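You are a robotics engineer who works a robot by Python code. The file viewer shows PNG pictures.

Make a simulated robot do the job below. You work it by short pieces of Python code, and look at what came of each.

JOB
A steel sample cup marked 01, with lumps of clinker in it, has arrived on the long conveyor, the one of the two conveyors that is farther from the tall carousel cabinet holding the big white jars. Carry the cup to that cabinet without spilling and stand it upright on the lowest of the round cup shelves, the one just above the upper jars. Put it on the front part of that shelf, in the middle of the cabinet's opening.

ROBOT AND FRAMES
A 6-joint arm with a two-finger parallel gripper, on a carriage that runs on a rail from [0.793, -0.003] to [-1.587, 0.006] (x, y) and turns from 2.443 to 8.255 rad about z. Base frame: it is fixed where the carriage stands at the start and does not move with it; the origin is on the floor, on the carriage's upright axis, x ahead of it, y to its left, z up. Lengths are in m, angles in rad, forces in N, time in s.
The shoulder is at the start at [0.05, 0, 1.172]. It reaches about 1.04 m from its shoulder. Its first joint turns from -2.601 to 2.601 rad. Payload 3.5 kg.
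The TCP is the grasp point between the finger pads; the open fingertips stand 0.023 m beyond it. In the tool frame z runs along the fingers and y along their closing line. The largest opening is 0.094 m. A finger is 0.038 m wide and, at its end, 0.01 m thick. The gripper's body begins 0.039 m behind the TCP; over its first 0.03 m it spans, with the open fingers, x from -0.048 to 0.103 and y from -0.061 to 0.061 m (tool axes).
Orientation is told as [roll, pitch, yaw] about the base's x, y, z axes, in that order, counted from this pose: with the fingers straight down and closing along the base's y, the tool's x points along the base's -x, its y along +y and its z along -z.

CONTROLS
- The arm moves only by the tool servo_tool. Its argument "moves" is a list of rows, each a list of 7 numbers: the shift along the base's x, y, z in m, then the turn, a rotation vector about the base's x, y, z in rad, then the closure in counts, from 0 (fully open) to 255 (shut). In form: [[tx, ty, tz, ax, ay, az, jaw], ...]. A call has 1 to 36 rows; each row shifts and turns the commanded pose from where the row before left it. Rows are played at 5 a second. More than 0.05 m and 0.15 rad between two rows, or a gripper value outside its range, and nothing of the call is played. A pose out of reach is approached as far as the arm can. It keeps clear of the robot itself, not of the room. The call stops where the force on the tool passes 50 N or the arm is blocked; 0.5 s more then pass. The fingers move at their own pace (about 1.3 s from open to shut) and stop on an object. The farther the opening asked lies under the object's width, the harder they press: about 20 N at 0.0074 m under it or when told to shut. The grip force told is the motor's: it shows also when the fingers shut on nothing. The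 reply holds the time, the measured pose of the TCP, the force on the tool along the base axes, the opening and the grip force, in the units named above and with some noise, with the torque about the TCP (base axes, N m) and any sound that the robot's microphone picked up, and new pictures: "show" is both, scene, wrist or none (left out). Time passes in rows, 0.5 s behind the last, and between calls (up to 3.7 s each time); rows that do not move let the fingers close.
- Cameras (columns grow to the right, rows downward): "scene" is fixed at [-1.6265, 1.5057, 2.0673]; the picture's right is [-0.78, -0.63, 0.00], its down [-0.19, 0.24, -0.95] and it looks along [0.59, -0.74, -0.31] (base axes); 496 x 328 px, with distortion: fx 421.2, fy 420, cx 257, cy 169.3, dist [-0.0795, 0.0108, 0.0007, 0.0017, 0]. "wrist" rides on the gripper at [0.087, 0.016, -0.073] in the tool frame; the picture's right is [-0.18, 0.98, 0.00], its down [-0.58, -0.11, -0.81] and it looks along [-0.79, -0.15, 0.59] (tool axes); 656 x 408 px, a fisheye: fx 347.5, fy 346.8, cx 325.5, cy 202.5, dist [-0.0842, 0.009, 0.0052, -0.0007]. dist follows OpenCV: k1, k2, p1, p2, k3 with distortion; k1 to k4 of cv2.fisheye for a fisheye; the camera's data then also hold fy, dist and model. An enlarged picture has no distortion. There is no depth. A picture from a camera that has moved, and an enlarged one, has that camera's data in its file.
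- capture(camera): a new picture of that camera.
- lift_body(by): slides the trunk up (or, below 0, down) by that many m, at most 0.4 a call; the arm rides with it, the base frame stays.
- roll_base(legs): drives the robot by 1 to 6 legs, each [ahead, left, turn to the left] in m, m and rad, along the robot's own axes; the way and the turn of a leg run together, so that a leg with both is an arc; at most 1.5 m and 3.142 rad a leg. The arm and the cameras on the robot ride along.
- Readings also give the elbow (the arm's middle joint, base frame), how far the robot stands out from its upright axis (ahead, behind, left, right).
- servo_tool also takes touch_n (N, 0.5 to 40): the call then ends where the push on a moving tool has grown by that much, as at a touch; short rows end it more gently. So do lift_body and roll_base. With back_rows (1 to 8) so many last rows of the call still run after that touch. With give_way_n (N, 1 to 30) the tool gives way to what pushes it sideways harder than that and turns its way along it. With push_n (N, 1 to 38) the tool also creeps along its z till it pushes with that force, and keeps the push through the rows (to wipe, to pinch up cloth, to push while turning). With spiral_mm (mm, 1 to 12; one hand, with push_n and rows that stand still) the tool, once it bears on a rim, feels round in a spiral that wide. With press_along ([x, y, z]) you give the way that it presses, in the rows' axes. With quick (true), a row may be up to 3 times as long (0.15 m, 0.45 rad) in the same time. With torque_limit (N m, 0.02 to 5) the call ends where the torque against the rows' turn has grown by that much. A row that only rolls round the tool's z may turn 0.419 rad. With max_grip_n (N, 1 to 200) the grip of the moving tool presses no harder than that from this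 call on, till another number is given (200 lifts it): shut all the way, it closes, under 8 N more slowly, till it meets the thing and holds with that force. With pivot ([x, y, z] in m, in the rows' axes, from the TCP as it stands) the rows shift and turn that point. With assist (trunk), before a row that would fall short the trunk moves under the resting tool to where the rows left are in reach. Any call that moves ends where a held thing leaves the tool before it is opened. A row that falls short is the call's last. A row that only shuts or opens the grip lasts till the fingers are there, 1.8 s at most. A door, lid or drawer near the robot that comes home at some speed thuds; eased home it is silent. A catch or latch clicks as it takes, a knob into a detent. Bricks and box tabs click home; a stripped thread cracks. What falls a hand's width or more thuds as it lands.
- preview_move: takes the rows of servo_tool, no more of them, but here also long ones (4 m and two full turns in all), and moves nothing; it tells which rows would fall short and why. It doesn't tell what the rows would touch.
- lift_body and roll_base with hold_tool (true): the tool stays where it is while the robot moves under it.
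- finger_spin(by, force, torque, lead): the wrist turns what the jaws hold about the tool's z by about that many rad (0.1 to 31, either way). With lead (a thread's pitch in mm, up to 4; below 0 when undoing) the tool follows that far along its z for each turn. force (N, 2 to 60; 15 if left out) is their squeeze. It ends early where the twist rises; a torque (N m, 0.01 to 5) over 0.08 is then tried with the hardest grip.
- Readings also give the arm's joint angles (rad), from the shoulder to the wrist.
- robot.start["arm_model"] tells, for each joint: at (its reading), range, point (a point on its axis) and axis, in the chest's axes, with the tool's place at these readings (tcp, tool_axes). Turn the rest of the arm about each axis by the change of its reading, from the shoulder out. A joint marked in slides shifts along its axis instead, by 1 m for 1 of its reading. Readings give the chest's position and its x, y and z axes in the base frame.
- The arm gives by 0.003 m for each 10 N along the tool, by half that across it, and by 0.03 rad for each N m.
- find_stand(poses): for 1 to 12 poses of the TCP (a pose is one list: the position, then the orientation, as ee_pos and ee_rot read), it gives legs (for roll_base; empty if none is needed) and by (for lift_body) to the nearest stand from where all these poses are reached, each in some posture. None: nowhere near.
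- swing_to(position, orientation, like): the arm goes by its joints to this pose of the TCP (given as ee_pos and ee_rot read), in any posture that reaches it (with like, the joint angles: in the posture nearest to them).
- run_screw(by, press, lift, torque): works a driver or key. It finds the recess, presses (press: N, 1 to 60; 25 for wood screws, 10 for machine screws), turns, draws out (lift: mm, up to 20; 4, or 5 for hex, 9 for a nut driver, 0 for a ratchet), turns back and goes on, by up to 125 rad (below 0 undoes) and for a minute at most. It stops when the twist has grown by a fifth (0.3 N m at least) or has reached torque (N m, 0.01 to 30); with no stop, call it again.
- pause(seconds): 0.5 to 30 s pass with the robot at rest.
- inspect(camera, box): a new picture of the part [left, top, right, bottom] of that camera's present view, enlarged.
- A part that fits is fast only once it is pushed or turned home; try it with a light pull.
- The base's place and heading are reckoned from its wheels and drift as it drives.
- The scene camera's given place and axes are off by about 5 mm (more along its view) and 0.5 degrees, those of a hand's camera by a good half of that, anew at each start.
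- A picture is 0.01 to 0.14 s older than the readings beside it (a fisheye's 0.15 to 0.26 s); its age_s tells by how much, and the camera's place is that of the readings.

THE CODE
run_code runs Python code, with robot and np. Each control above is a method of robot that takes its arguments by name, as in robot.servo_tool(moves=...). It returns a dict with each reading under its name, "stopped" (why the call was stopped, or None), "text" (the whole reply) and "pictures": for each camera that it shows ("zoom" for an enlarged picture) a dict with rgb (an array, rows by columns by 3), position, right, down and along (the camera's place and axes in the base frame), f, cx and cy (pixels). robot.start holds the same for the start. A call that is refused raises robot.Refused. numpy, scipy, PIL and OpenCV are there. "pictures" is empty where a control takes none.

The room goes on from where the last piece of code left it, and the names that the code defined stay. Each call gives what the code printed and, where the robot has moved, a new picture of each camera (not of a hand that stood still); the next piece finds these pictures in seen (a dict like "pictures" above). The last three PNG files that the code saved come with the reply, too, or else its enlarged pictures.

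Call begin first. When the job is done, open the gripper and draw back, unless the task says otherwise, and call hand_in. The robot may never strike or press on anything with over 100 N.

Request:
begin()

```text
The code runs in /workdir/runs/start0.
clock: 0.0
ee_pos: [0.0581, -0.5417, 1.0005]
ee_rot: [-0.001, 0.002, -0.002]
force: [0.5, -0.9, 0.5]
ft_torque: [0.02, -0.01, 0.0]
width: 0.094
grasp_force: 0.2
joint angles: [1.555, 0.0, 0.07, 0.07, -0.002, -1.569, -1.555]
elbow: [0.0547, -0.4388, 1.1718]
trunk travel left (down, up): [-0.697, 0.273]
robot x, y, heading: [-0.0013, 0.0009, 0.0]
stands out: [1.003, 1.797, 0.22, 0.602]
chest position: [0.0001, -0.001, 1.1731]
chest axes: [[1.0, 0.0, 0.0], [0.0, 1.0, 0.0], [0.0, 0.0, 1.0]]
at 0 s; pictures: scene, wrist
```

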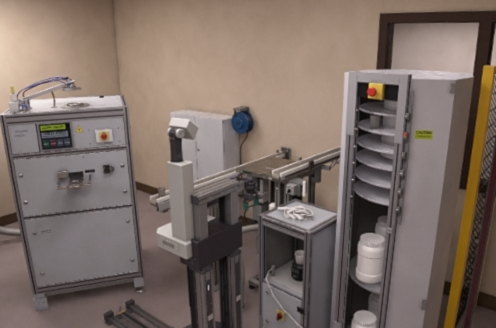

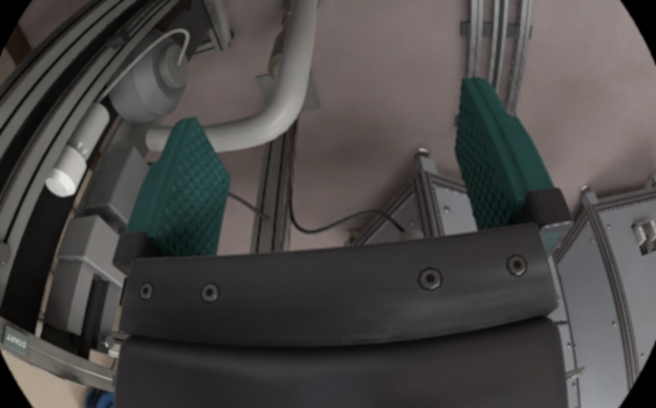

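```python
import json
from PIL import Image
def show(d, depth=0):
    for k,v in d.items():
        if k=='pictures':
            for c,p in v.items():
                print(c,{a:b for a,b in p.items() if a!='rgb'})
        else: print(k,':',v)
show(robot.start)
r=robot.inspect(camera='scene', box=[170,110,360,240]); Image.fromarray(r['pictures']['zoom']['rgb']).save('a.png')
print({a:b for a,b in r['pictures']['zoom'].items() if a!='rgb'}, r['pictures']['zoom']['rgb'].shape)
r=robot.inspect(camera='scene', box=[290,60,496,328]); Image.fromarray(r['pictures']['zoom']['rgb']).save('b.png')
r=robot.inspect(camera='scene', box=[0,0,496,328]); Image.fromarray(r['pictures']['zoom']['rgb']).save('c.png')
```

```text
stopped : None
text : clock: 0.0
ee_pos: [0.0581, -0.5417, 1.0005]
ee_rot: [-0.001, 0.002, -0.002]
force: [0.5, -0.9, 0.5]
ft_torque: [0.02, -0.01, 0.0]
width: 0.094
grasp_force: 0.2
joint angles: [1.555, 0.0, 0.07, 0.07, -0.002, -1.569, -1.555]
elbow: [0.0547, -0.4388, 1.1718]
trunk travel left (down, up): [-0.697, 0.273]
robot x, y, heading: [-0.0013, 0.0009, 0.0]
stands out: [1.003, 1.797, 0.22, 0.602]
chest position: [0.0001, -0.001, 1.1731]
chest axes: [[1.0, 0.0, 0.0], [0.0, 1.0, 0.0], [0.0, 0.0, 1.0]]
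clock : 0.0
ee_pos : [0.0581, -0.5417, 1.0005]
ee_rot : [-0.001, 0.002, -0.002]
force : [0.5, -0.9, 0.5]
ft_torque : [0.02, -0.01, 0.0]
width : 0.094
grasp_force : 0.2
joint angles : [1.555, 0.0, 0.07, 0.07, -0.002, -1.569, -1.555]
elbow : [0.0547, -0.4388, 1.1718]
trunk travel left (down, up) : [-0.697, 0.273]
robot x, y, heading : [-0.0013, 0.0009, 0.0]
stands out : [1.003, 1.797, 0.22, 0.602]
chest position : [0.0001, -0.001, 1.1731]
chest axes : [[1.0, 0.0, 0.0], [0.0, 1.0, 0.0], [0.0, 0.0, 1.0]]
scene {'position': array([-1.6265,  1.5057,  2.0673]), 'right': array([-0.7801, -0.6257,  0.    ]), 'down': array([-0.1942,  0.2421, -0.9506]), 'along': array([ 0.5948, -0.7416, -0.3103]), 'f': 421.2, 'cx': 257.0, 'cy': 169.3, 'fy': 420.0, 'dist': array([-0.0795,  0.0108,  0.0007,  0.0017,  0.    ]), 'model': 'radial', 'age_s': 0.135}
wrist {'position': array([-0.03  , -0.524 ,  1.0729]), 'right': array([ 0.1845,  0.9828, -0.0016]), 'down': array([ 0.583 , -0.1082,  0.8052]), 'along': array([ 0.7913, -0.1495, -0.5929]), 'f': 347.5, 'cx': 325.5, 'cy': 202.5, 'fy': 346.8, 'dist': array([-0.0842,  0.009 ,  0.0052, -0.0007]), 'model': 'fisheye', 'age_s': 0.236}
arm_model : {'at': [1.55561, 0.0, 0.07051, 0.07051, -0.00105, -1.56975, -1.55456], 'range': [[-2.56563, 2.56563], [0.0, 0.0], [0.0, 0.24435], [0.0, 0.24435], [-2.86234, 2.86234], [-2.00713, 2.00713], [-3.00197, 3.00197]], 'point': [[0.05, 0.0, -0.11], [0.05, 0.0, 0.0], [0.0554, -0.3504, 0.0], [0.0567, -0.4409, 0.0], [0.0567, -0.4409, 0.0], [0.0583, -0.5408, 0.0], [0.0582, -0.5409, -0.065]], 'axis': [[0.0, 0.0, -1.0], [0.0, 0.0, 0.0], [0.0153, -0.9999, 0.0], [0.0153, -0.9999, 0.0], [0.0153, -0.9999, 0.0], [-0.9999, -0.0153, 0.001], [-0.001, -0.001, -1.0]], 'slides': [False, False, True, True, False, False, False], 'tcp': [0.0581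, -0.541, -0.172], 'tool_axes': [[-1.0, 0.001, 0.001], [0.001, 1.0, -0.001], [-0.001, -0.001, -1.0]]}
{'position': array([-1.6265,  1.5057,  2.0673]), 'right': array([-0.7801, -0.6257,  0.    ]), 'down': array([-0.1942,  0.2421, -0.9506]), 'along': array([ 0.5948, -0.7416, -0.3103]), 'f': 1041.3, 'cx': 228.1, 'cy': 147.9, 'age_s': 0.135} (324, 496, 3)
at 0 s; pictures: a.png, b.png, c.png
```

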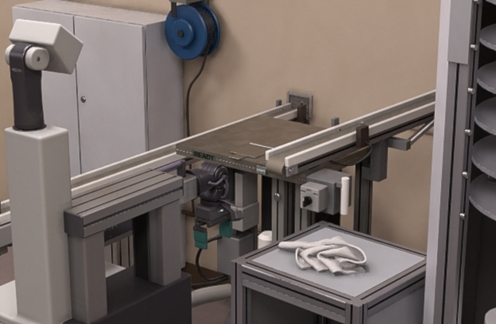

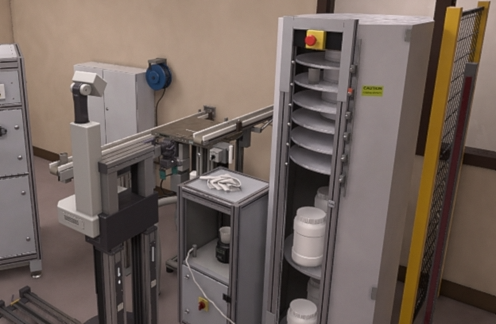

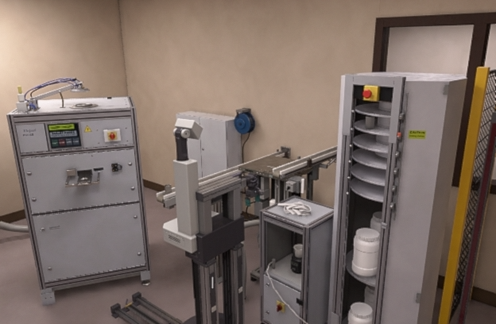

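```python
def zoom(cam, box, name, scale=2):
    r=robot.inspect(camera=cam, box=box); p=r['pictures']['zoom']
    im=Image.fromarray(p['rgb']); im=im.resize((im.width*scale,im.height*scale),Image.LANCZOS); im.save(name)
    print(name,{a:b for a,b in p.items() if a!='rgb'}, p['rgb'].shape)
    return p
za=zoom('scene',[145,150,245,220],'a.png')
zb=zoom('scene',[320,130,430,230],'b.png')
zc=zoom('scene',[320,60,430,160],'c.png')
```

```text
a.png {'position': array([-1.6265,  1.5057,  2.0673]), 'right': array([-0.7801, -0.6257,  0.    ]), 'down': array([-0.1942,  0.2421, -0.9506]), 'along': array([ 0.5948, -0.7416, -0.3103]), 'f': 1932.3, 'cx': 534.5, 'cy': 89.5, 'age_s': 0.135} (324, 496, 3)
b.png {'position': array([-1.6265,  1.5057,  2.0673]), 'right': array([-0.7801, -0.6257,  0.    ]), 'down': array([-0.1942,  0.2421, -0.9506]), 'along': array([ 0.5948, -0.7416, -0.3103]), 'f': 1344.0, 'cx': -132.2, 'cy': 127.6, 'age_s': 0.135} (324, 496, 3)
c.png {'position': array([-1.6265,  1.5057,  2.0673]), 'right': array([-0.7801, -0.6257,  0.    ]), 'down': array([-0.1942,  0.2421, -0.9506]), 'along': array([ 0.5948, -0.7416, -0.3103]), 'f': 1334.7, 'cx': -130.8, 'cy': 353.8, 'age_s': 0.135} (324, 496, 3)
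at 0 s; pictures: a.png, b.png, c.png
```

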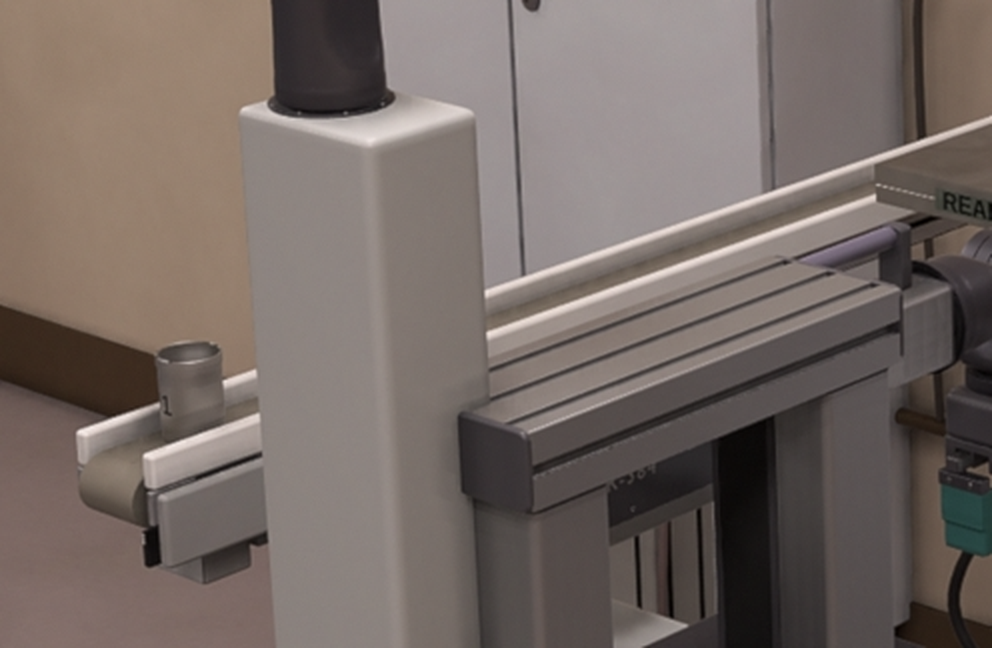

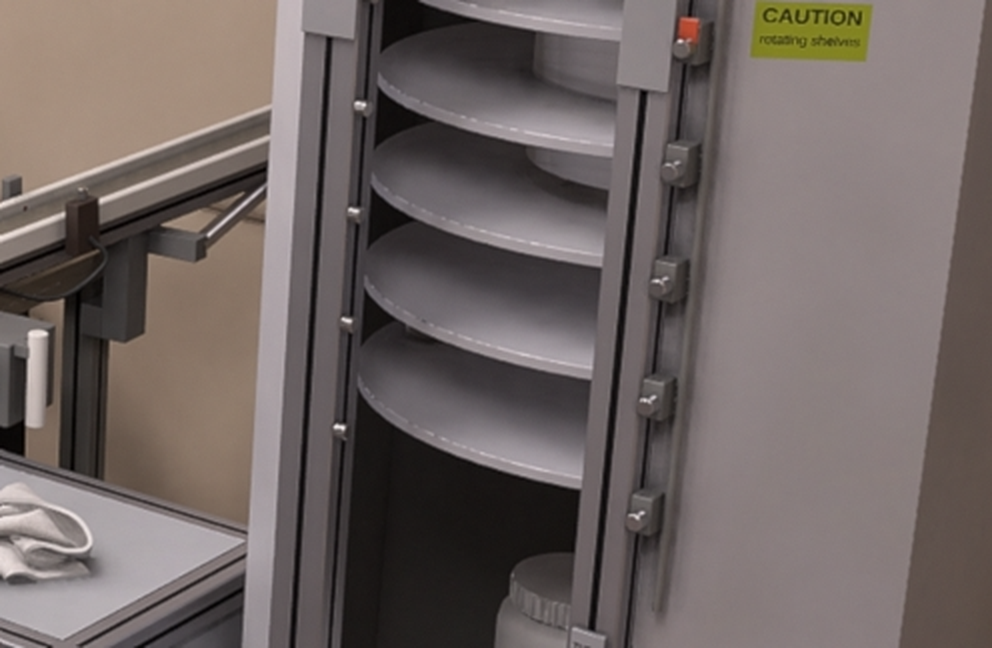

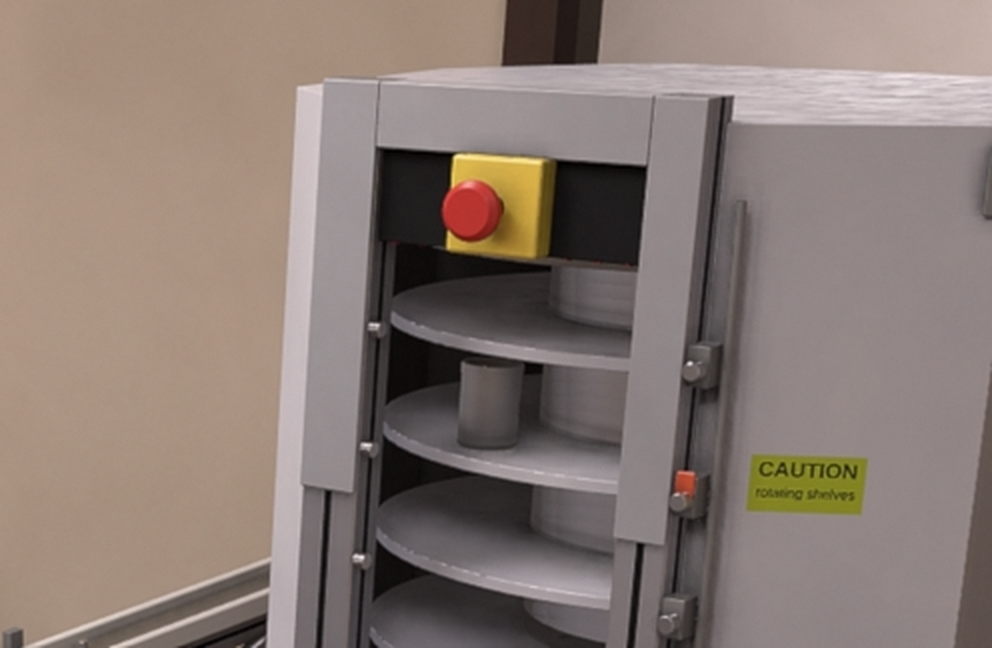

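```python
import cv2
from scipy.spatial.transform import Rotation as Rot
np.set_printoptions(precision=4, suppress=True)
R0=np.array([[-1,0,0],[0,1,0],[0,0,-1.]])
def toolR(rpy): return Rot.from_euler('xyz',rpy).as_matrix()@R0
def rpy_of(R): return Rot.from_matrix(R@R0.T).as_euler('xyz')
def Kmat(p): return np.array([[p['f'],0,p['cx']],[0,p.get('fy',p['f']),p['cy']],[0,0,1.]])
def camR(p): return np.stack([p['right'],p['down'],p['along']],1)
def ray(p,u,v):
    K=Kmat(p); pt=np.array([[[u,v]]],float)
    m=p.get('model')
    if m=='fisheye':
        x=(u-p['cx'])/p['f']; y=(v-p['cy'])/p['fy']; td=np.hypot(x,y); k=p['dist']; t=td
        for i in range(30):
            g=t*(1+k[0]*t**2+k[1]*t**4+k[2]*t**6+k[3]*t**8)-td
            t-=g/(1+3*k[0]*t**2+5*k[1]*t**4+7*k[2]*t**6+9*k[3]*t**8)
        d=np.array([np.sin(t)*x/max(td,1e-9),np.sin(t)*y/max(td,1e-9),np.cos(t)])
    elif m=='radial':
        x,y=cv2.undistortPoints(pt,K,np.array(p['dist']))[0,0]; d=np.array([x,y,1])
    else: d=np.array([(u-p['cx'])/p['f'],(v-p['cy'])/p['f'],1])
    d=camR(p)@d
    return np.array(p['position']), d/np.linalg.norm(d)
def proj(p,P):
    P=np.atleast_2d(P); c=(P-p['position'])@camR(p); m=p.get('model')
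    if m=='fisheye':
        r=np.hypot(c[:,0],c[:,1]); t=np.arctan2(r,c[:,2]); k=p['dist']
        td=t*(1+k[0]*t**2+k[1]*t**4+k[2]*t**6+k[3]*t**8)
        return np.stack([p['cx']+p['f']*td*c[:,0]/np.maximum(r,1e-9),p['cy']+p['fy']*td*c[:,1]/np.maximum(r,1e-9)],1)
    if m=='radial':
        return cv2.projectPoints(c.astype(float),np.zeros(3),np.zeros(3),Kmat(p),np.array(p['dist']))[0][:,0]
    return np.stack([p['cx']+p['f']*c[:,0]/c[:,2],p['cy']+p['f']*c[:,1]/c[:,2]],1)
def tri(rays):
    A=np.zeros((3,3));b=np.zeros(3)
    for o,d in rays:
        M=np.eye(3)-np.outer(d,d);A+=M;b+=M@o
    P=np.linalg.solve(A,b)
    return P,[round(float(np.linalg.norm(np.cross(P-o,d))),4) for o,d in rays]
def atz(r,z): o,d=r; return o+d*(z-o[2])/d[2]
def ray2(p,u,v,s=2): return ray(p,(u+0.5)/s-0.5,(v+0.5)/s-0.5)
for z in (0.9,1.0,1.1,1.15,1.2):
    print(z,'cup',atz(ray2(za,190,390),z),'rail far',atz(ray2(za,980,120),z),'table corner',atz(ray2(za,876,165),z))
r=robot.lift_body(by=0.25); print(r['text'])
```

```text
0.9 cup [ 0.8293 -0.3836  0.9   ] rail far [ 0.8049 -1.3797  0.9   ] table corner [ 0.7885 -1.2008  0.9   ]
1.0 cup [ 0.6189 -0.2217  1.    ] rail far [ 0.5966 -1.1325  1.    ] table corner [ 0.5816 -0.9689  1.    ]
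1.1 cup [ 0.4085 -0.0599  1.1   ] rail far [ 0.3883 -0.8853  1.1   ] table corner [ 0.3747 -0.737   1.1   ]
1.15 cup [0.3034 0.0211 1.15  ] rail far [ 0.2842 -0.7617  1.15  ] table corner [ 0.2713 -0.6211  1.15  ]
1.2 cup [0.1982 0.102  1.2   ] rail far [ 0.18   -0.6381  1.2   ] table corner [ 0.1678 -0.5052  1.2   ]
clock: 3.2
ee_pos: [0.0582, -0.5411, 1.2514]
ee_rot: [-0.001, 0.002, -0.002]
force: [0.2, -0.8, -0.6]
ft_torque: [0.0, -0.01, 0.0]
width: 0.094
grasp_force: 0.1
joint angles: [1.555, 0.0, 0.07, 0.07, -0.002, -1.569, -1.555]
elbow: [0.0578, -0.4417, 1.4213]
trunk travel left (down, up): [-0.947, 0.023]
robot x, y, heading: [-0.0013, 0.0009, 0.0]
stands out: [1.003, 1.797, 0.22, 0.602]
chest position: [-0.0, -0.0002, 1.4232]
chest axes: [[1.0, 0.0, 0.0], [0.0, 1.0, 0.0], [0.0, 0.0, 1.0]]
at 3 s; pictures: scene, wrist
```

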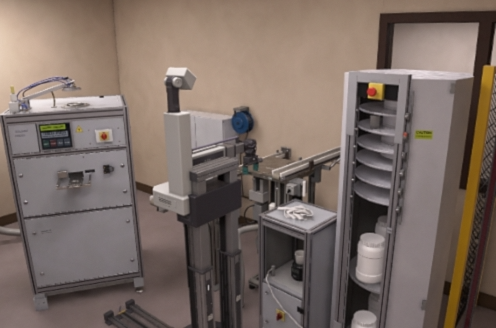

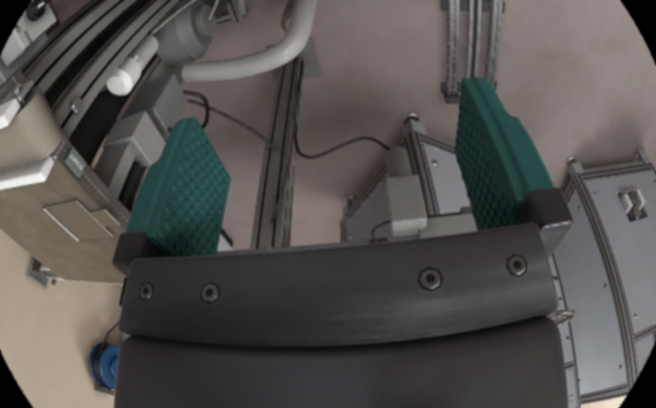

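```python
S={'r':r,'jaw':0}
def upd(r,pr=True):
    S['r']=r
    if pr: print({k:r[k] for k in ('stopped','ee_pos','ee_rot','force','width','grasp_force','joint angles','robot x, y, heading','chest position') if k in r}); 
    return r
def pose(): return np.array(S['r']['ee_pos']), toolR(S['r']['ee_rot'])
def rows_to(p1,R1,jaw=None,step=0.03,astep=0.1,p0=None,R0_=None,piv=0.0):
    if p0 is None: p0,R0_=pose()
    if jaw is None: jaw=S['jaw']
    rv=Rot.from_matrix(R1@R0_.T).as_rotvec(); p1=np.array(p1,float)
    w0=p0-piv*R0_[:,2]; w1=p1-piv*R1[:,2]
    n=int(max(1,np.ceil(max(np.linalg.norm(p1-p0),np.linalg.norm(w1-w0)+piv*np.linalg.norm(rv))/step),np.ceil(np.linalg.norm(rv)/astep)))
    rows=[];pp=p0
    for i in range(1,n+1):
        Ri=Rot.from_rotvec(rv*i/n).as_matrix()@R0_
        pi=w0+(w1-w0)*i/n+piv*Ri[:,2]
        rows.append([*map(float,pi-pp),*map(float,rv/n),jaw]); pp=pi
    return rows
def play(rows,**k):
    for i in range(0,len(rows),36):
        r=upd(robot.servo_tool(moves=rows[i:i+36],**k))
        if r['stopped']: print(r['text']); break
    return r
def Rz(a): return Rot.from_rotvec([0,0,a]).as_matrix()
def Ry(a): return Rot.from_rotvec([0,a,0]).as_matrix()
def Rx(a): return Rot.from_rotvec([a,0,0]).as_matrix()
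L=0.172
p,R=pose(); W=p-L*R[:,2]
R1=Ry(-0.6)@R0
rows=rows_to(W+L*R1[:,2],R1,piv=L)
print(robot.preview_move(moves=rows)['text'])
```

```text
every row is in reach
at 3 s; pictures: scene, wrist
```

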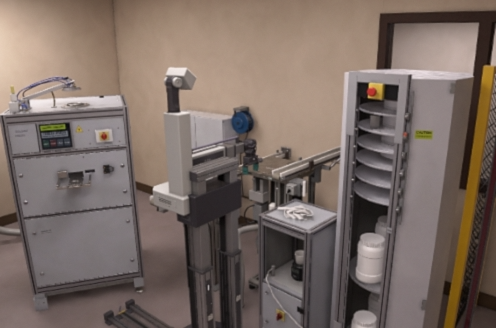

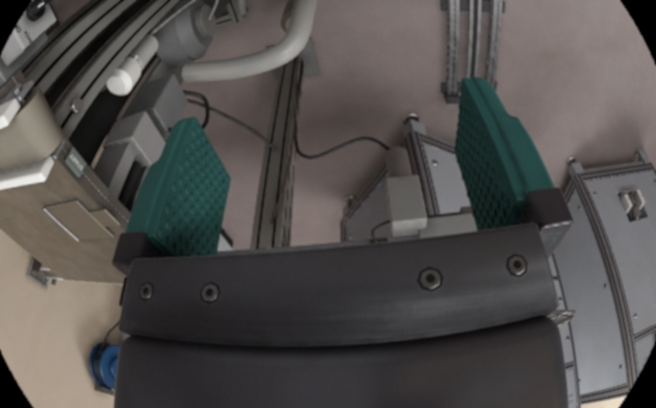

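```python
r=play(rows)
robot.pause(seconds=0.5)
def cap(cam,name=None,scale=2):
    p=robot.capture(camera=cam)['pictures'][cam]
    if name:
        im=Image.fromarray(p['rgb']); im.resize((im.width*scale,im.height*scale),Image.LANCZOS).save(name)
    return p
w1=cap('wrist','a.png')
```

```text
{'stopped': None, 'ee_pos': [0.1542, -0.5422, 1.2811], 'ee_rot': [-0.004, -0.603, -0.002], 'force': [0.0, 0.7, -0.7], 'width': 0.094, 'grasp_force': 0.0, 'joint angles': [1.557, 0.0, 0.072, 0.072, 0.602, -1.559, -1.559], 'robot x, y, heading': [-0.0013, 0.0009, 0.0], 'chest position': [-0.0001, -0.0002, 1.4231]}
at 6 s; pictures: scene, wrist, a.png
```

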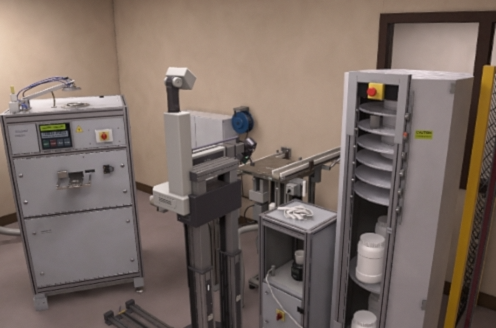

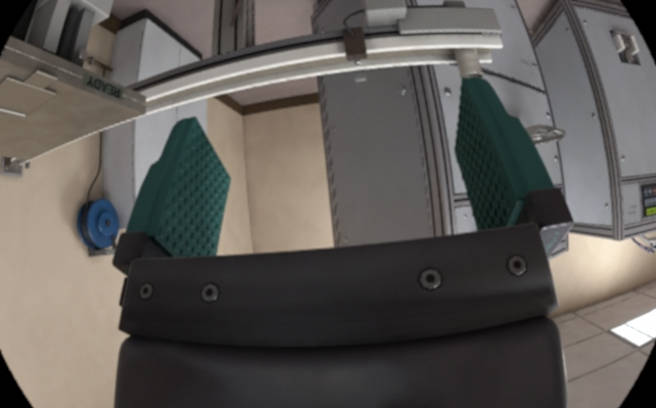

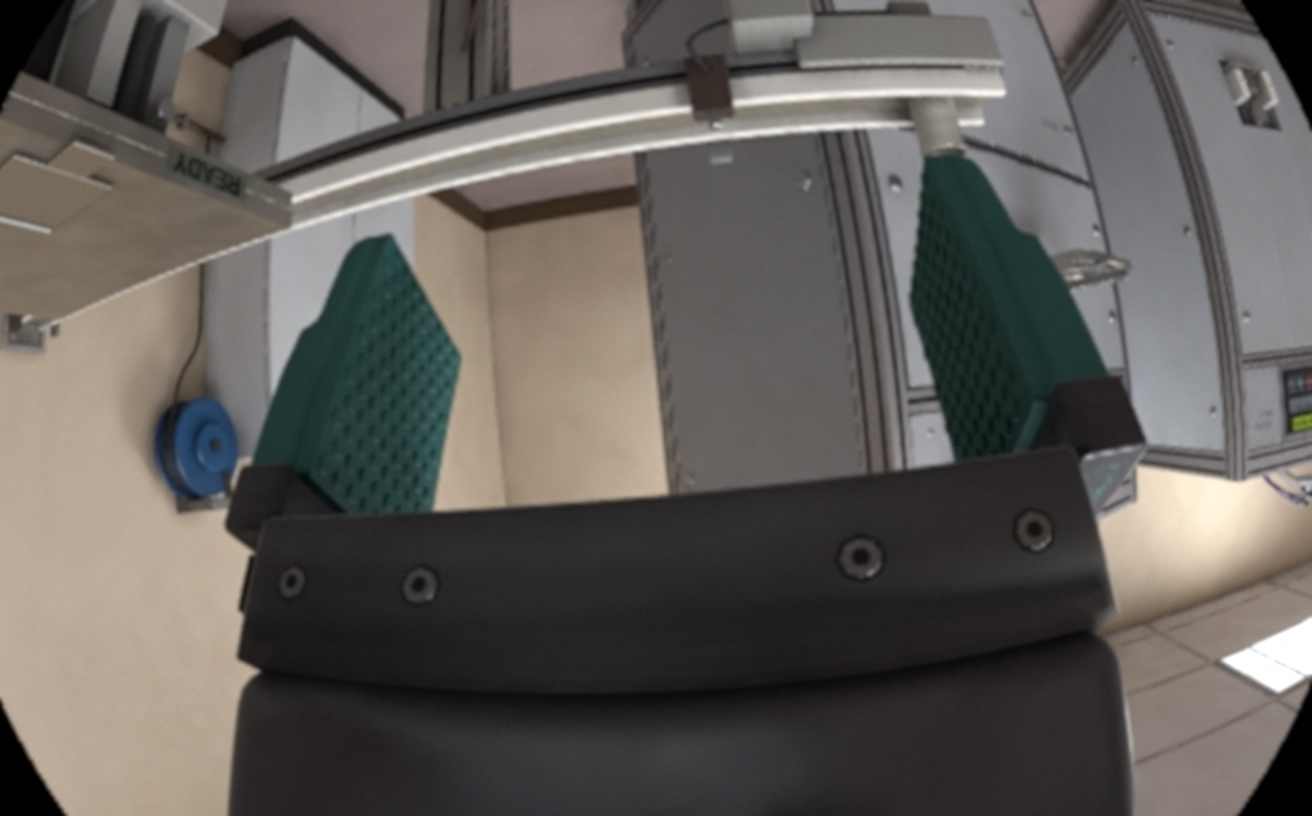

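```python
sc=robot.start['pictures']['scene']
print({a:b for a,b in w1.items() if a!='rgb'})
print('cup',tri([ray2(za,190,385),ray2(w1,935,125)]))
print('rail end near top',tri([ray2(za,148,456),ray2(w1,1003,94)]))
print('rail end far top',tri([ray2(za,80,432),ray2(w1,983,124)]))
print('table corner',tri([ray2(za,876,165),ray2(w1,291,226)]))
for n,uv in dict(f1=(41,308),f2=(139,291)).items(): print(n,atz(ray(sc,*uv),0))
for uv in [(650,300),(850,300),(1080,200),(1230,400)]: print(uv,ray2(w1,*uv))
```

```text
{'position': array([ 0.0408, -0.5262,  1.2904]), 'right': array([0.1546, 0.9829, 0.0999]), 'down': array([ 0.0203, -0.1043,  0.9943]), 'along': array([ 0.9877, -0.1517, -0.036 ]), 'f': 347.5, 'cx': 325.5, 'cy': 202.5, 'fy': 346.8, 'dist': array([-0.0842,  0.009 ,  0.0052, -0.0007]), 'model': 'fisheye', 'age_s': 0.207}
cup (array([ 0.7128, -0.2894,  0.9787]), [0.0174, 0.0174])
rail end near top (array([ 0.671 , -0.2105,  0.9559]), [0.0196, 0.0196])
rail end far top (array([ 0.7535, -0.2105,  0.9565]), [0.0206, 0.0206])
table corner (array([ 0.5953, -0.9782,  1.0176]), [0.022, 0.022])
f1 [1.4453 0.4379 0.    ]
f2 [ 1.0375 -0.2222  0.    ]
(650, 300) (array([ 0.0408, -0.5262,  1.2904]), array([ 0.9729, -0.1362, -0.1868]))
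(850, 300) (array([ 0.0408, -0.5262,  1.2904]), array([ 0.9763,  0.1503, -0.1557]))
(1080, 200) (array([ 0.0408, -0.5262,  1.2904]), array([ 0.8329,  0.4938, -0.2499]))
(1230, 400) (array([ 0.0408, -0.5262,  1.2904]), array([0.7459, 0.6644, 0.0471]))
at 6 s; pictures: none, as the robot has not moved
```

```python
p,R=pose(); W=p-L*R[:,2]
Ra=Rz(-1.5)@R0
Rb=Rz(-3.0)@Ry(-0.45)@R0
rows=rows_to(W+L*Ra[:,2],Ra,piv=L,astep=0.13)+rows_to(W+L*Rb[:,2],Rb,piv=L,astep=0.13,p0=W+L*Ra[:,2],R0_=Ra)
print(len(rows),robot.preview_move(moves=rows)['text'])
r=play(rows)
robot.pause(seconds=0.5)
w2=cap('wrist','a.png')
```

```text
25 every row is in reach
{'stopped': None, 'ee_pos': [-0.0165, -0.5494, 1.2672], 'ee_rot': [0.005, -0.445, -2.995], 'force': [0.6, 0.1, -0.1], 'width': 0.094, 'grasp_force': 0.0, 'joint angles': [1.557, 0.0, 0.07, 0.07, -0.443, -1.51, 1.454], 'robot x, y, heading': [-0.0013, 0.0009, 0.0], 'chest position': [-0.0003, -0.0002, 1.4218]}
at 12 s; pictures: scene, wrist, a.png
```

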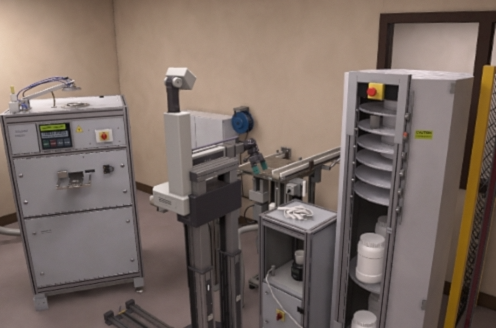

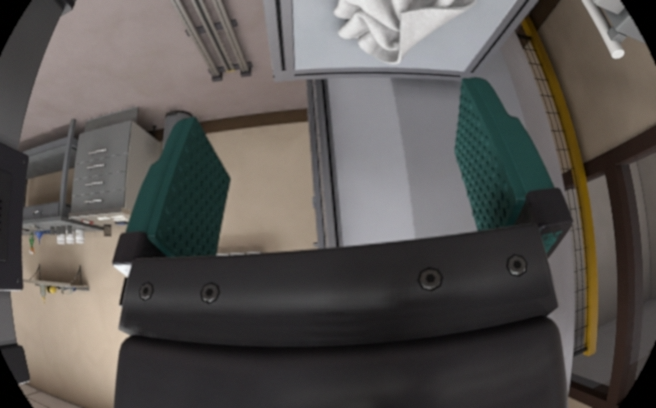

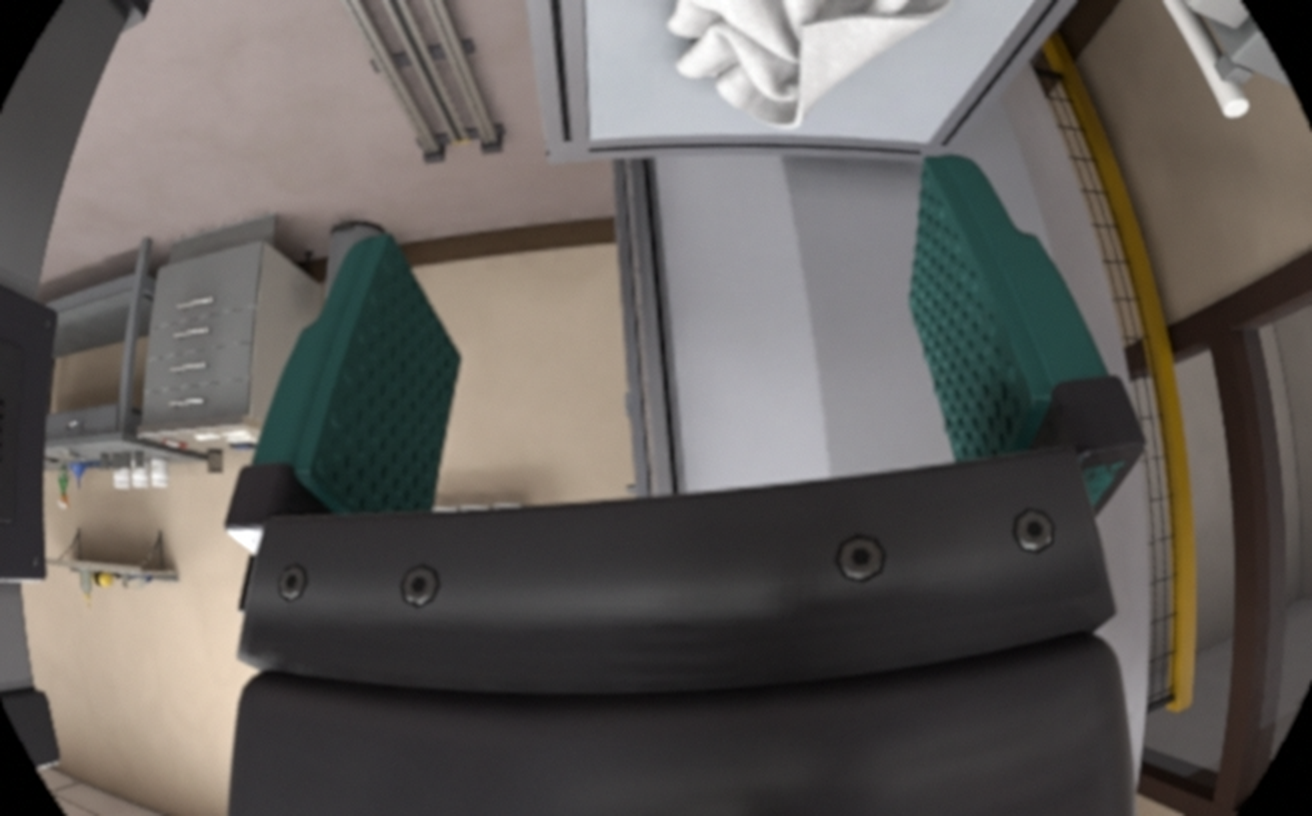

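```python
from scipy.optimize import least_squares
AM=robot.start['arm_model']
def fk(q,chest=None,ca=None):
    if chest is None: chest=np.array(S['r']['chest position']); 
    if ca is None: ca=np.array(S['r']['chest axes']).T
    T=np.eye(4)
    for i in range(7):
        a=np.array(AM['axis'][i]); 
        if np.linalg.norm(a)<0.5: continue
        a=a/np.linalg.norm(a); d=q[i]-AM['at'][i]; M=np.eye(4)
        if AM['slides'][i]: M[:3,3]=a*d
        else:
            Rm=Rot.from_rotvec(a*d).as_matrix(); pt=np.array(AM['point'][i]); M[:3,:3]=Rm; M[:3,3]=pt-Rm@pt
        T=T@M
    return chest+ca@(T[:3,:3]@np.array(AM['tcp'])+T[:3,3]), ca@T[:3,:3]@np.array(AM['tool_axes']).T
print(fk(S['r']['joint angles']),pose())
def side(bearing,pitch=0.0):
    # tool z at this bearing, pitched down by pitch, camera on top
    z=np.array([np.cos(bearing)*np.cos(pitch),np.sin(bearing)*np.cos(pitch),-np.sin(pitch)])
    x=np.array([np.cos(bearing)*np.sin(pitch),np.sin(bearing)*np.sin(pitch),np.cos(pitch)])
    return np.stack([x,np.cross(z,x),z],1)
def wrist_ik(R,q1):
    out=[]
    for s in ([1.5,-.7,1.5],[1.5,-.7,-1.5],[-1.5,.7,1.5],[-1.5,.7,-1.5]):
        f=lambda w:(fk([q1,0,.07,.07,*w])[1]-R).ravel()
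        o=least_squares(f,s)
        w=(o.x+np.pi)%(2*np.pi)-np.pi
        if o.cost<1e-4 and not any(np.allclose(w,u,atol=1e-2) for u in out): out.append(w)
    return out
for pit in (-0.5,0,0.3): print(pit,wrist_ik(side(-np.pi/4,pit),np.pi/2))
print(S['r']['chest axes'])
```

```text
(array([-0.0162, -0.5515,  1.2667]), array([[ 0.8926,  0.1448, -0.4269],
       [ 0.1286, -0.9894, -0.0667],
       [-0.4321,  0.0046, -0.9018]])) (array([-0.0165, -0.5494,  1.2672]), array([[ 0.8929,  0.1482, -0.4251],
       [ 0.1318, -0.9889, -0.0678],
       [-0.4305,  0.0045, -0.9026]]))
-0.5 [array([ 2.2286, -0.9011,  1.1237]), array([-0.9131,  0.9013, -2.0179])]
0 [array([ 1.5707, -0.7852,  1.5709]), array([-1.571 ,  0.7853, -1.5707])]
0.3 [array([ 1.1583, -0.829 ,  1.8582]), array([-1.9834,  0.8291, -1.2833])]
[[1.0, 0.0, 0.0], [0.0, 1.0, -0.0001], [0.0, 0.0001, 1.0]]
at 12 s; pictures: none, as the robot has not moved
```

```python
def rows_joint(qs,jaw=None,step=0.03,astep=0.1):
    if jaw is None: jaw=S['jaw']
    q0=np.array(S['r']['joint angles']); rows=[]; pp,Rp=fk(q0)
    for q1 in qs:
        q1=np.array(q1,float); n=1
        while True:
            ps=[fk(q0+(q1-q0)*i/n) for i in range(n+1)]
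            if all(np.linalg.norm(a[0]-b[0])<=step and Rot.from_matrix(b[1]@a[1].T).magnitude()<=astep for a,b in zip(ps,ps[1:])): break
            n+=1
        for p_,R_ in ps[1:]:
            rows.append([*map(float,p_-pp),*map(float,Rot.from_matrix(R_@Rp.T).as_rotvec()),jaw]); pp,Rp=p_,R_
        q0=q1
    return rows
rows=rows_joint([[1.557,0,0.02,0.02,1.57,-1.1,1.57],[2.2,0,0.02,0.02,1.57,-1.1,1.57]],astep=0.12)
print(len(rows),robot.preview_move(moves=rows)['text'])
r=play(rows)
```

```text
30 would fall short: row 26, 27, 28, 29, 30 (row 26: the arm would meet the robot's body; short by 0.028 m and 0.052 rad; no clear posture reaches the last pose from here; with assist the robot looks for a place from which the rows are in reach)
{'stopped': None, 'ee_pos': [0.0087, -0.5376, 1.4225], 'ee_rot': [0.938, 1.568, -3.037], 'force': [0.8, 0.0, -0.1], 'width': 0.094, 'grasp_force': 0.2, 'joint angles': [1.937, 0.0, 0.019, 0.019, 1.569, -1.105, 1.569], 'robot x, y, heading': [-0.0013, 0.0009, 0.0], 'chest position': [-0.0003, -0.0002, 1.4222]}
at 17 s; pictures: scene, wrist
```

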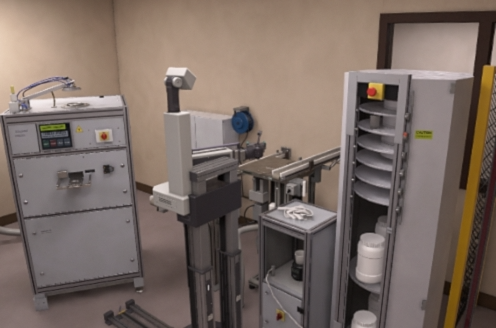

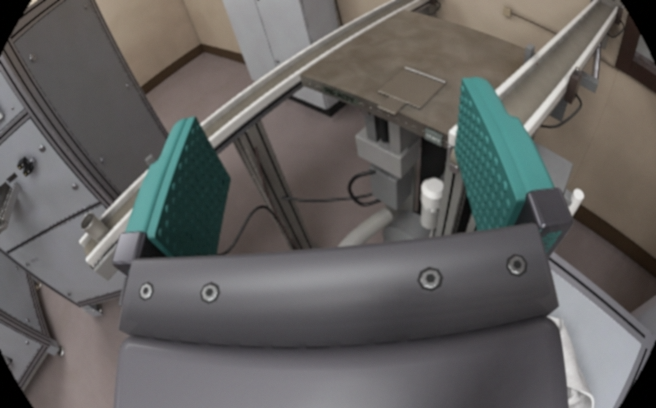

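```python
def safe_play(rows,**k):
    for i in range(0,len(rows),36):
        t=robot.preview_move(moves=rows[i:i+36])['text']
        if 'every row is in reach' not in t: print('NOT PLAYED',i,t); return None
        r=upd(robot.servo_tool(moves=rows[i:i+36],**k))
        if r['stopped']: print(r['text']); break
    return r
r=safe_play(rows_joint([[1.57,0,0.02,0.02,1.57,-1.1,1.57]]))
print(r['text'])
r=upd(robot.roll_base(legs=[[0,0,-0.6]])); print(r['text'])
```

```text
{'stopped': None, 'ee_pos': [0.203, -0.518, 1.4225], 'ee_rot': [0.969, 1.567, -2.647], 'force': [-0.3, -0.2, 0.2], 'width': 0.094, 'grasp_force': 0.1, 'joint angles': [1.569, 0.0, 0.019, 0.019, 1.569, -1.093, 1.569], 'robot x, y, heading': [-0.0013, 0.0009, 0.0], 'chest position': [-0.0005, -0.0003, 1.4222]}
clock: 19.1
ee_pos: [0.203, -0.518, 1.4225]
ee_rot: [0.969, 1.567, -2.647]
force: [-0.3, -0.2, 0.2]
ft_torque: [0.01, -0.02, -0.02]
width: 0.094
grasp_force: 0.1
joint angles: [1.569, 0.0, 0.019, 0.019, 1.569, -1.093, 1.569]
elbow: [0.0503, -0.3387, 1.4251]
joints allow a turn about the tool's z of: [1.396, -4.538]
trunk travel left (down, up): [-0.947, 0.023]
robot x, y, heading: [-0.0013, 0.0009, 0.0]
stands out: [1.003, 1.797, 0.22, 0.58]
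chest position: [-0.0005, -0.0003, 1.4222]
chest axes: [[1.0, 0.0, 0.0001], [0.0, 1.0, 0.0], [-0.0001, 0.0, 1.0]]
{'stopped': None, 'ee_pos': [-0.1225, -0.5429, 1.4224], 'ee_rot': [0.967, 1.567, 3.039], 'force': [0.5, 0.5, 0.9], 'width': 0.094, 'grasp_force': 0.0, 'joint angles': [1.569, 0.0, 0.019, 0.019, 1.569, -1.094, 1.569], 'robot x, y, heading': [-0.0007, -0.0009, -0.596], 'chest position': [-0.0003, -0.0003, 1.4222]}
clock: 21.2
ee_pos: [-0.1225, -0.5429, 1.4224]
ee_rot: [0.967, 1.567, 3.039]
force: [0.5, 0.5, 0.9]
ft_torque: [-0.06, 0.01, 0.02]
width: 0.094
grasp_force: 0.0
joint angles: [1.569, 0.0, 0.019, 0.019, 1.569, -1.094, 1.569]
elbow: [-0.1503, -0.3067, 1.4223]
trunk travel left (down, up): [-0.948, 0.022]
robot x, y, heading: [-0.0007, -0.0009, -0.596]
stands out: [0.9, 1.559, 0.661, 1.104]
chest position: [-0.0003, -0.0003, 1.4222]
chest axes: [[0.8278, -0.561, 0.0], [0.561, 0.8278, 0.0], [0.0, 0.0, 1.0]]
at 21 s; pictures: scene, wrist
```

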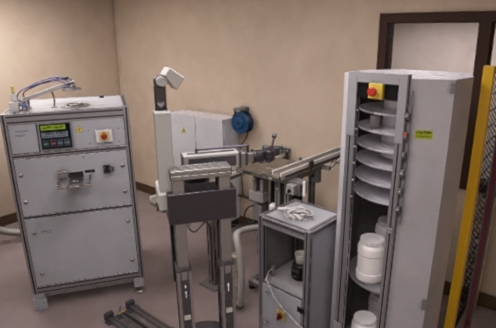

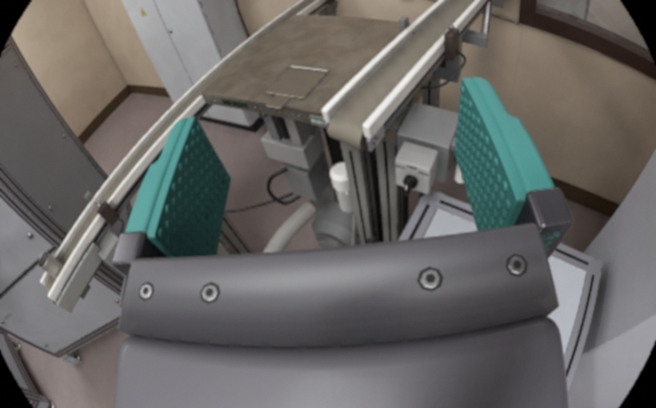

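```python
r=upd(robot.roll_base(legs=[[0,0,-0.75]])); 
robot.pause(seconds=0.5)
w3=cap('wrist','a.png')
```

```text
{'stopped': None, 'ee_pos': [-0.4533, -0.3226, 1.4223], 'ee_rot': [1.01, 1.567, 2.354], 'force': [0.1, -0.1, 0.3], 'width': 0.094, 'grasp_force': 0.1, 'joint angles': [1.569, 0.0, 0.019, 0.019, 1.569, -1.096, 1.569], 'robot x, y, heading': [0.0022, 0.0006, -1.326], 'chest position': [-0.0003, -0.0002, 1.4222]}
at 24 s; pictures: scene, wrist, a.png
```

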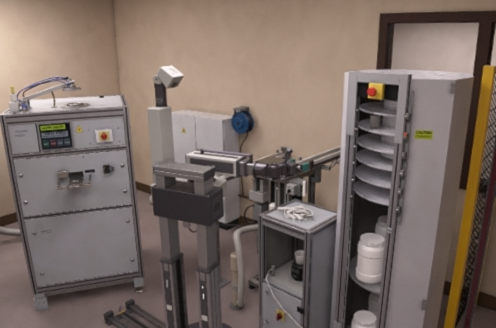

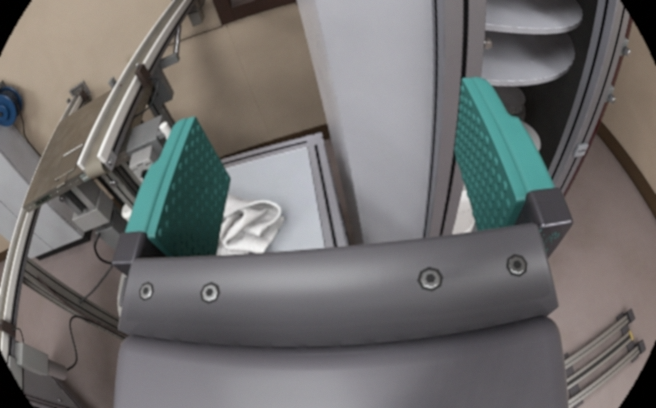

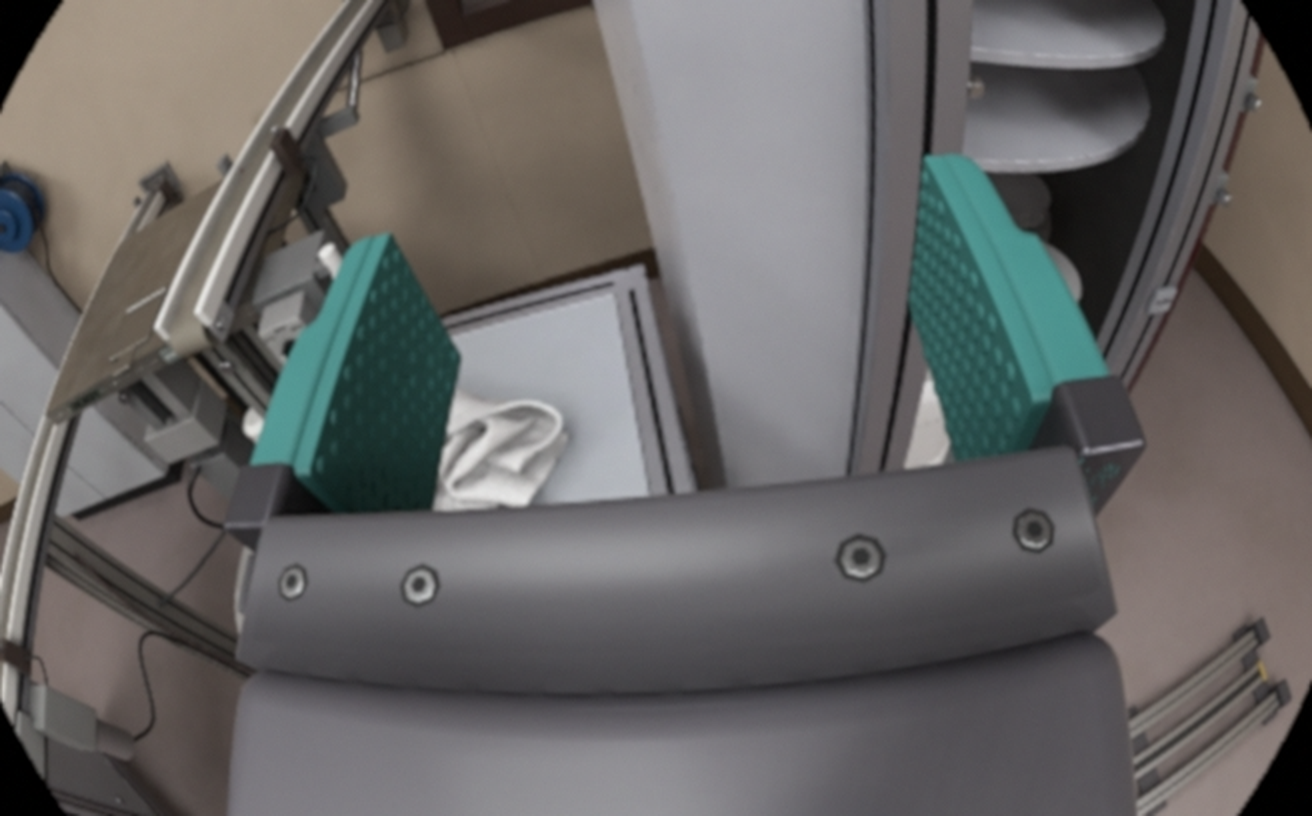

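```python
print('left sensor',tri([ray2(zb,340,431),ray2(w3,976,90)]))
print('right sensor a',tri([ray2(zb,637,519),ray2(w3,1224,195)]))
print('right sensor b',tri([ray2(zb,649,401),ray2(w3,1253,101)]))
print('small cab corner',tri([ray2(w2,548,158),ray(sc,308,231)]))
print(r['text'])
```

```text
left sensor (array([-0.6886, -0.5378,  1.256 ]), [0.0621, 0.0621])
right sensor a (array([-0.9546, -0.4976,  1.2143]), [0.0173, 0.0173])
right sensor b (array([-0.9512, -0.4966,  1.3148]), [0.0161, 0.0161])
small cab corner (array([-0.4452, -0.4664,  0.9409]), [0.0096, 0.0096])
clock: 23.4
ee_pos: [-0.4533, -0.3226, 1.4223]
ee_rot: [1.01, 1.567, 2.354]
force: [0.1, -0.1, 0.3]
ft_torque: [0.02, -0.01, 0.0]
width: 0.094
grasp_force: 0.1
joint angles: [1.569, 0.0, 0.019, 0.019, 1.569, -1.096, 1.569]
elbow: [-0.317, -0.1308, 1.4212]
trunk travel left (down, up): [-0.948, 0.022]
robot x, y, heading: [0.0022, 0.0006, -1.326]
stands out: [0.365, 0.561, 1.002, 1.772]
chest position: [-0.0003, -0.0002, 1.4222]
chest axes: [[0.2427, -0.9701, 0.0001], [0.9701, 0.2427, -0.0001], [0.0, 0.0001, 1.0]]
at 24 s; pictures: none, as the robot has not moved
```

```python
def roll_x(dx,turn=0.0,**k):
    h=S['r']['robot x, y, heading'][2]; d=np.array([dx,-dx*0.009/2.38])
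    a=d@[np.cos(h),np.sin(h)]; l=d@[-np.sin(h),np.cos(h)]
    r=upd(robot.roll_base(legs=[[float(a),float(l),turn]],**k))
    if r['stopped']: print(r['text'])
    return r
r=roll_x(-0.34)
robot.pause(seconds=0.5)
w4=cap('wrist','a.png')
```

```text
{'stopped': None, 'ee_pos': [-0.7955, -0.3212, 1.4225], 'ee_rot': [1.051, 1.567, 2.389], 'force': [0.0, -0.2, -0.6], 'width': 0.094, 'grasp_force': 0.1, 'joint angles': [1.569, 0.0, 0.019, 0.019, 1.569, -1.094, 1.569], 'robot x, y, heading': [-0.3408, 0.0031, -1.322], 'chest position': [-0.3404, 0.0008, 1.4221]}
at 27 s; pictures: scene, wrist, a.png
```

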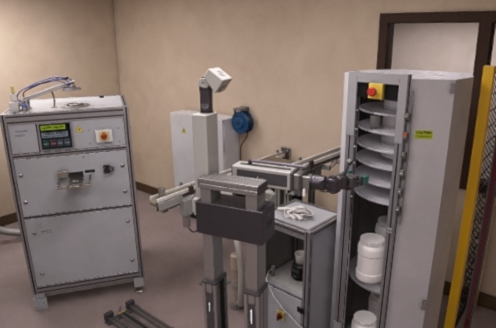

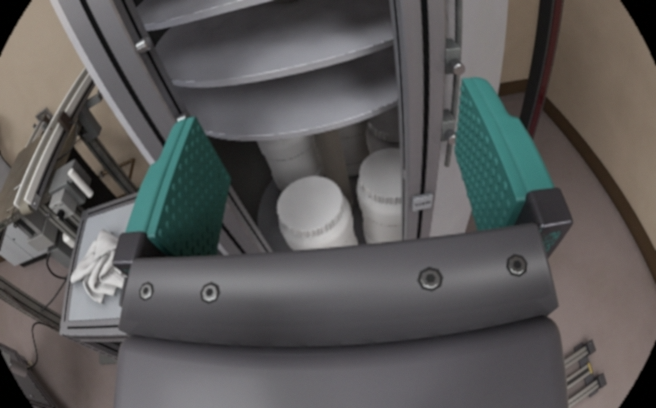

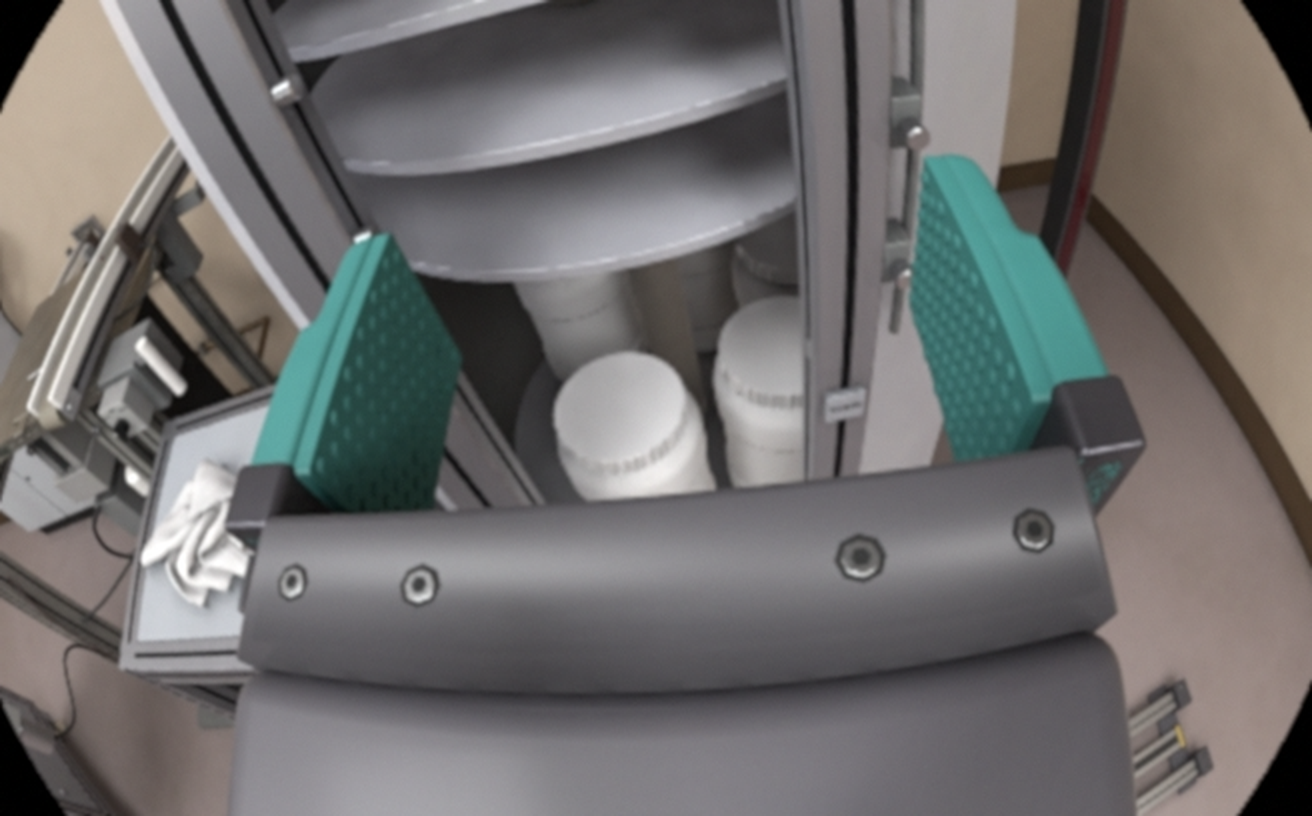

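```python
zg=zoom('scene',[295,150,385,210],'b.png')
p,R=pose(); W=p-L*R[:,2]
R1=side(np.radians(-100),-0.6)
r=safe_play(rows_to(W+L*R1[:,2],R1,piv=L))
robot.pause(seconds=0.7)
w5=cap('wrist','a.png')
r=upd(robot.lift_body(by=-0.25)); robot.pause(seconds=0.7)
w6=cap('wrist','c.png')
```

```text
b.png {'position': array([-1.6265,  1.5057,  2.0673]), 'right': array([-0.7801, -0.6257,  0.    ]), 'down': array([-0.1942,  0.2421, -0.9506]), 'along': array([ 0.5948, -0.7416, -0.3103]), 'f': 2254.8, 'cx': -198.6, 'cy': 104.4, 'age_s': 0.135} (324, 496, 3)
{'stopped': None, 'ee_pos': [-0.779, -0.295, 1.5196], 'ee_rot': [3.131, 0.975, -1.751], 'force': [0.3, 0.4, 1.1], 'width': 0.094, 'grasp_force': 0.1, 'joint angles': [1.569, 0.0, 0.019, 0.019, 2.21, -1.23, 1.323], 'robot x, y, heading': [-0.341, 0.0031, -1.322], 'chest position': [-0.3423, 0.0004, 1.422]}
{'stopped': None, 'ee_pos': [-0.7789, -0.2943, 1.27], 'ee_rot': [3.133, 0.97, -1.75], 'force': [-0.3, 0.4, 0.9], 'width': 0.094, 'grasp_force': 0.0, 'joint angles': [1.569, 0.0, 0.019, 0.019, 2.213, -1.23, 1.319], 'robot x, y, heading': [-0.341, 0.0031, -1.322], 'chest position': [-0.3415, 0.0004, 1.1712]}
at 34 s; pictures: scene, wrist, b.png, a.png, c.png
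```

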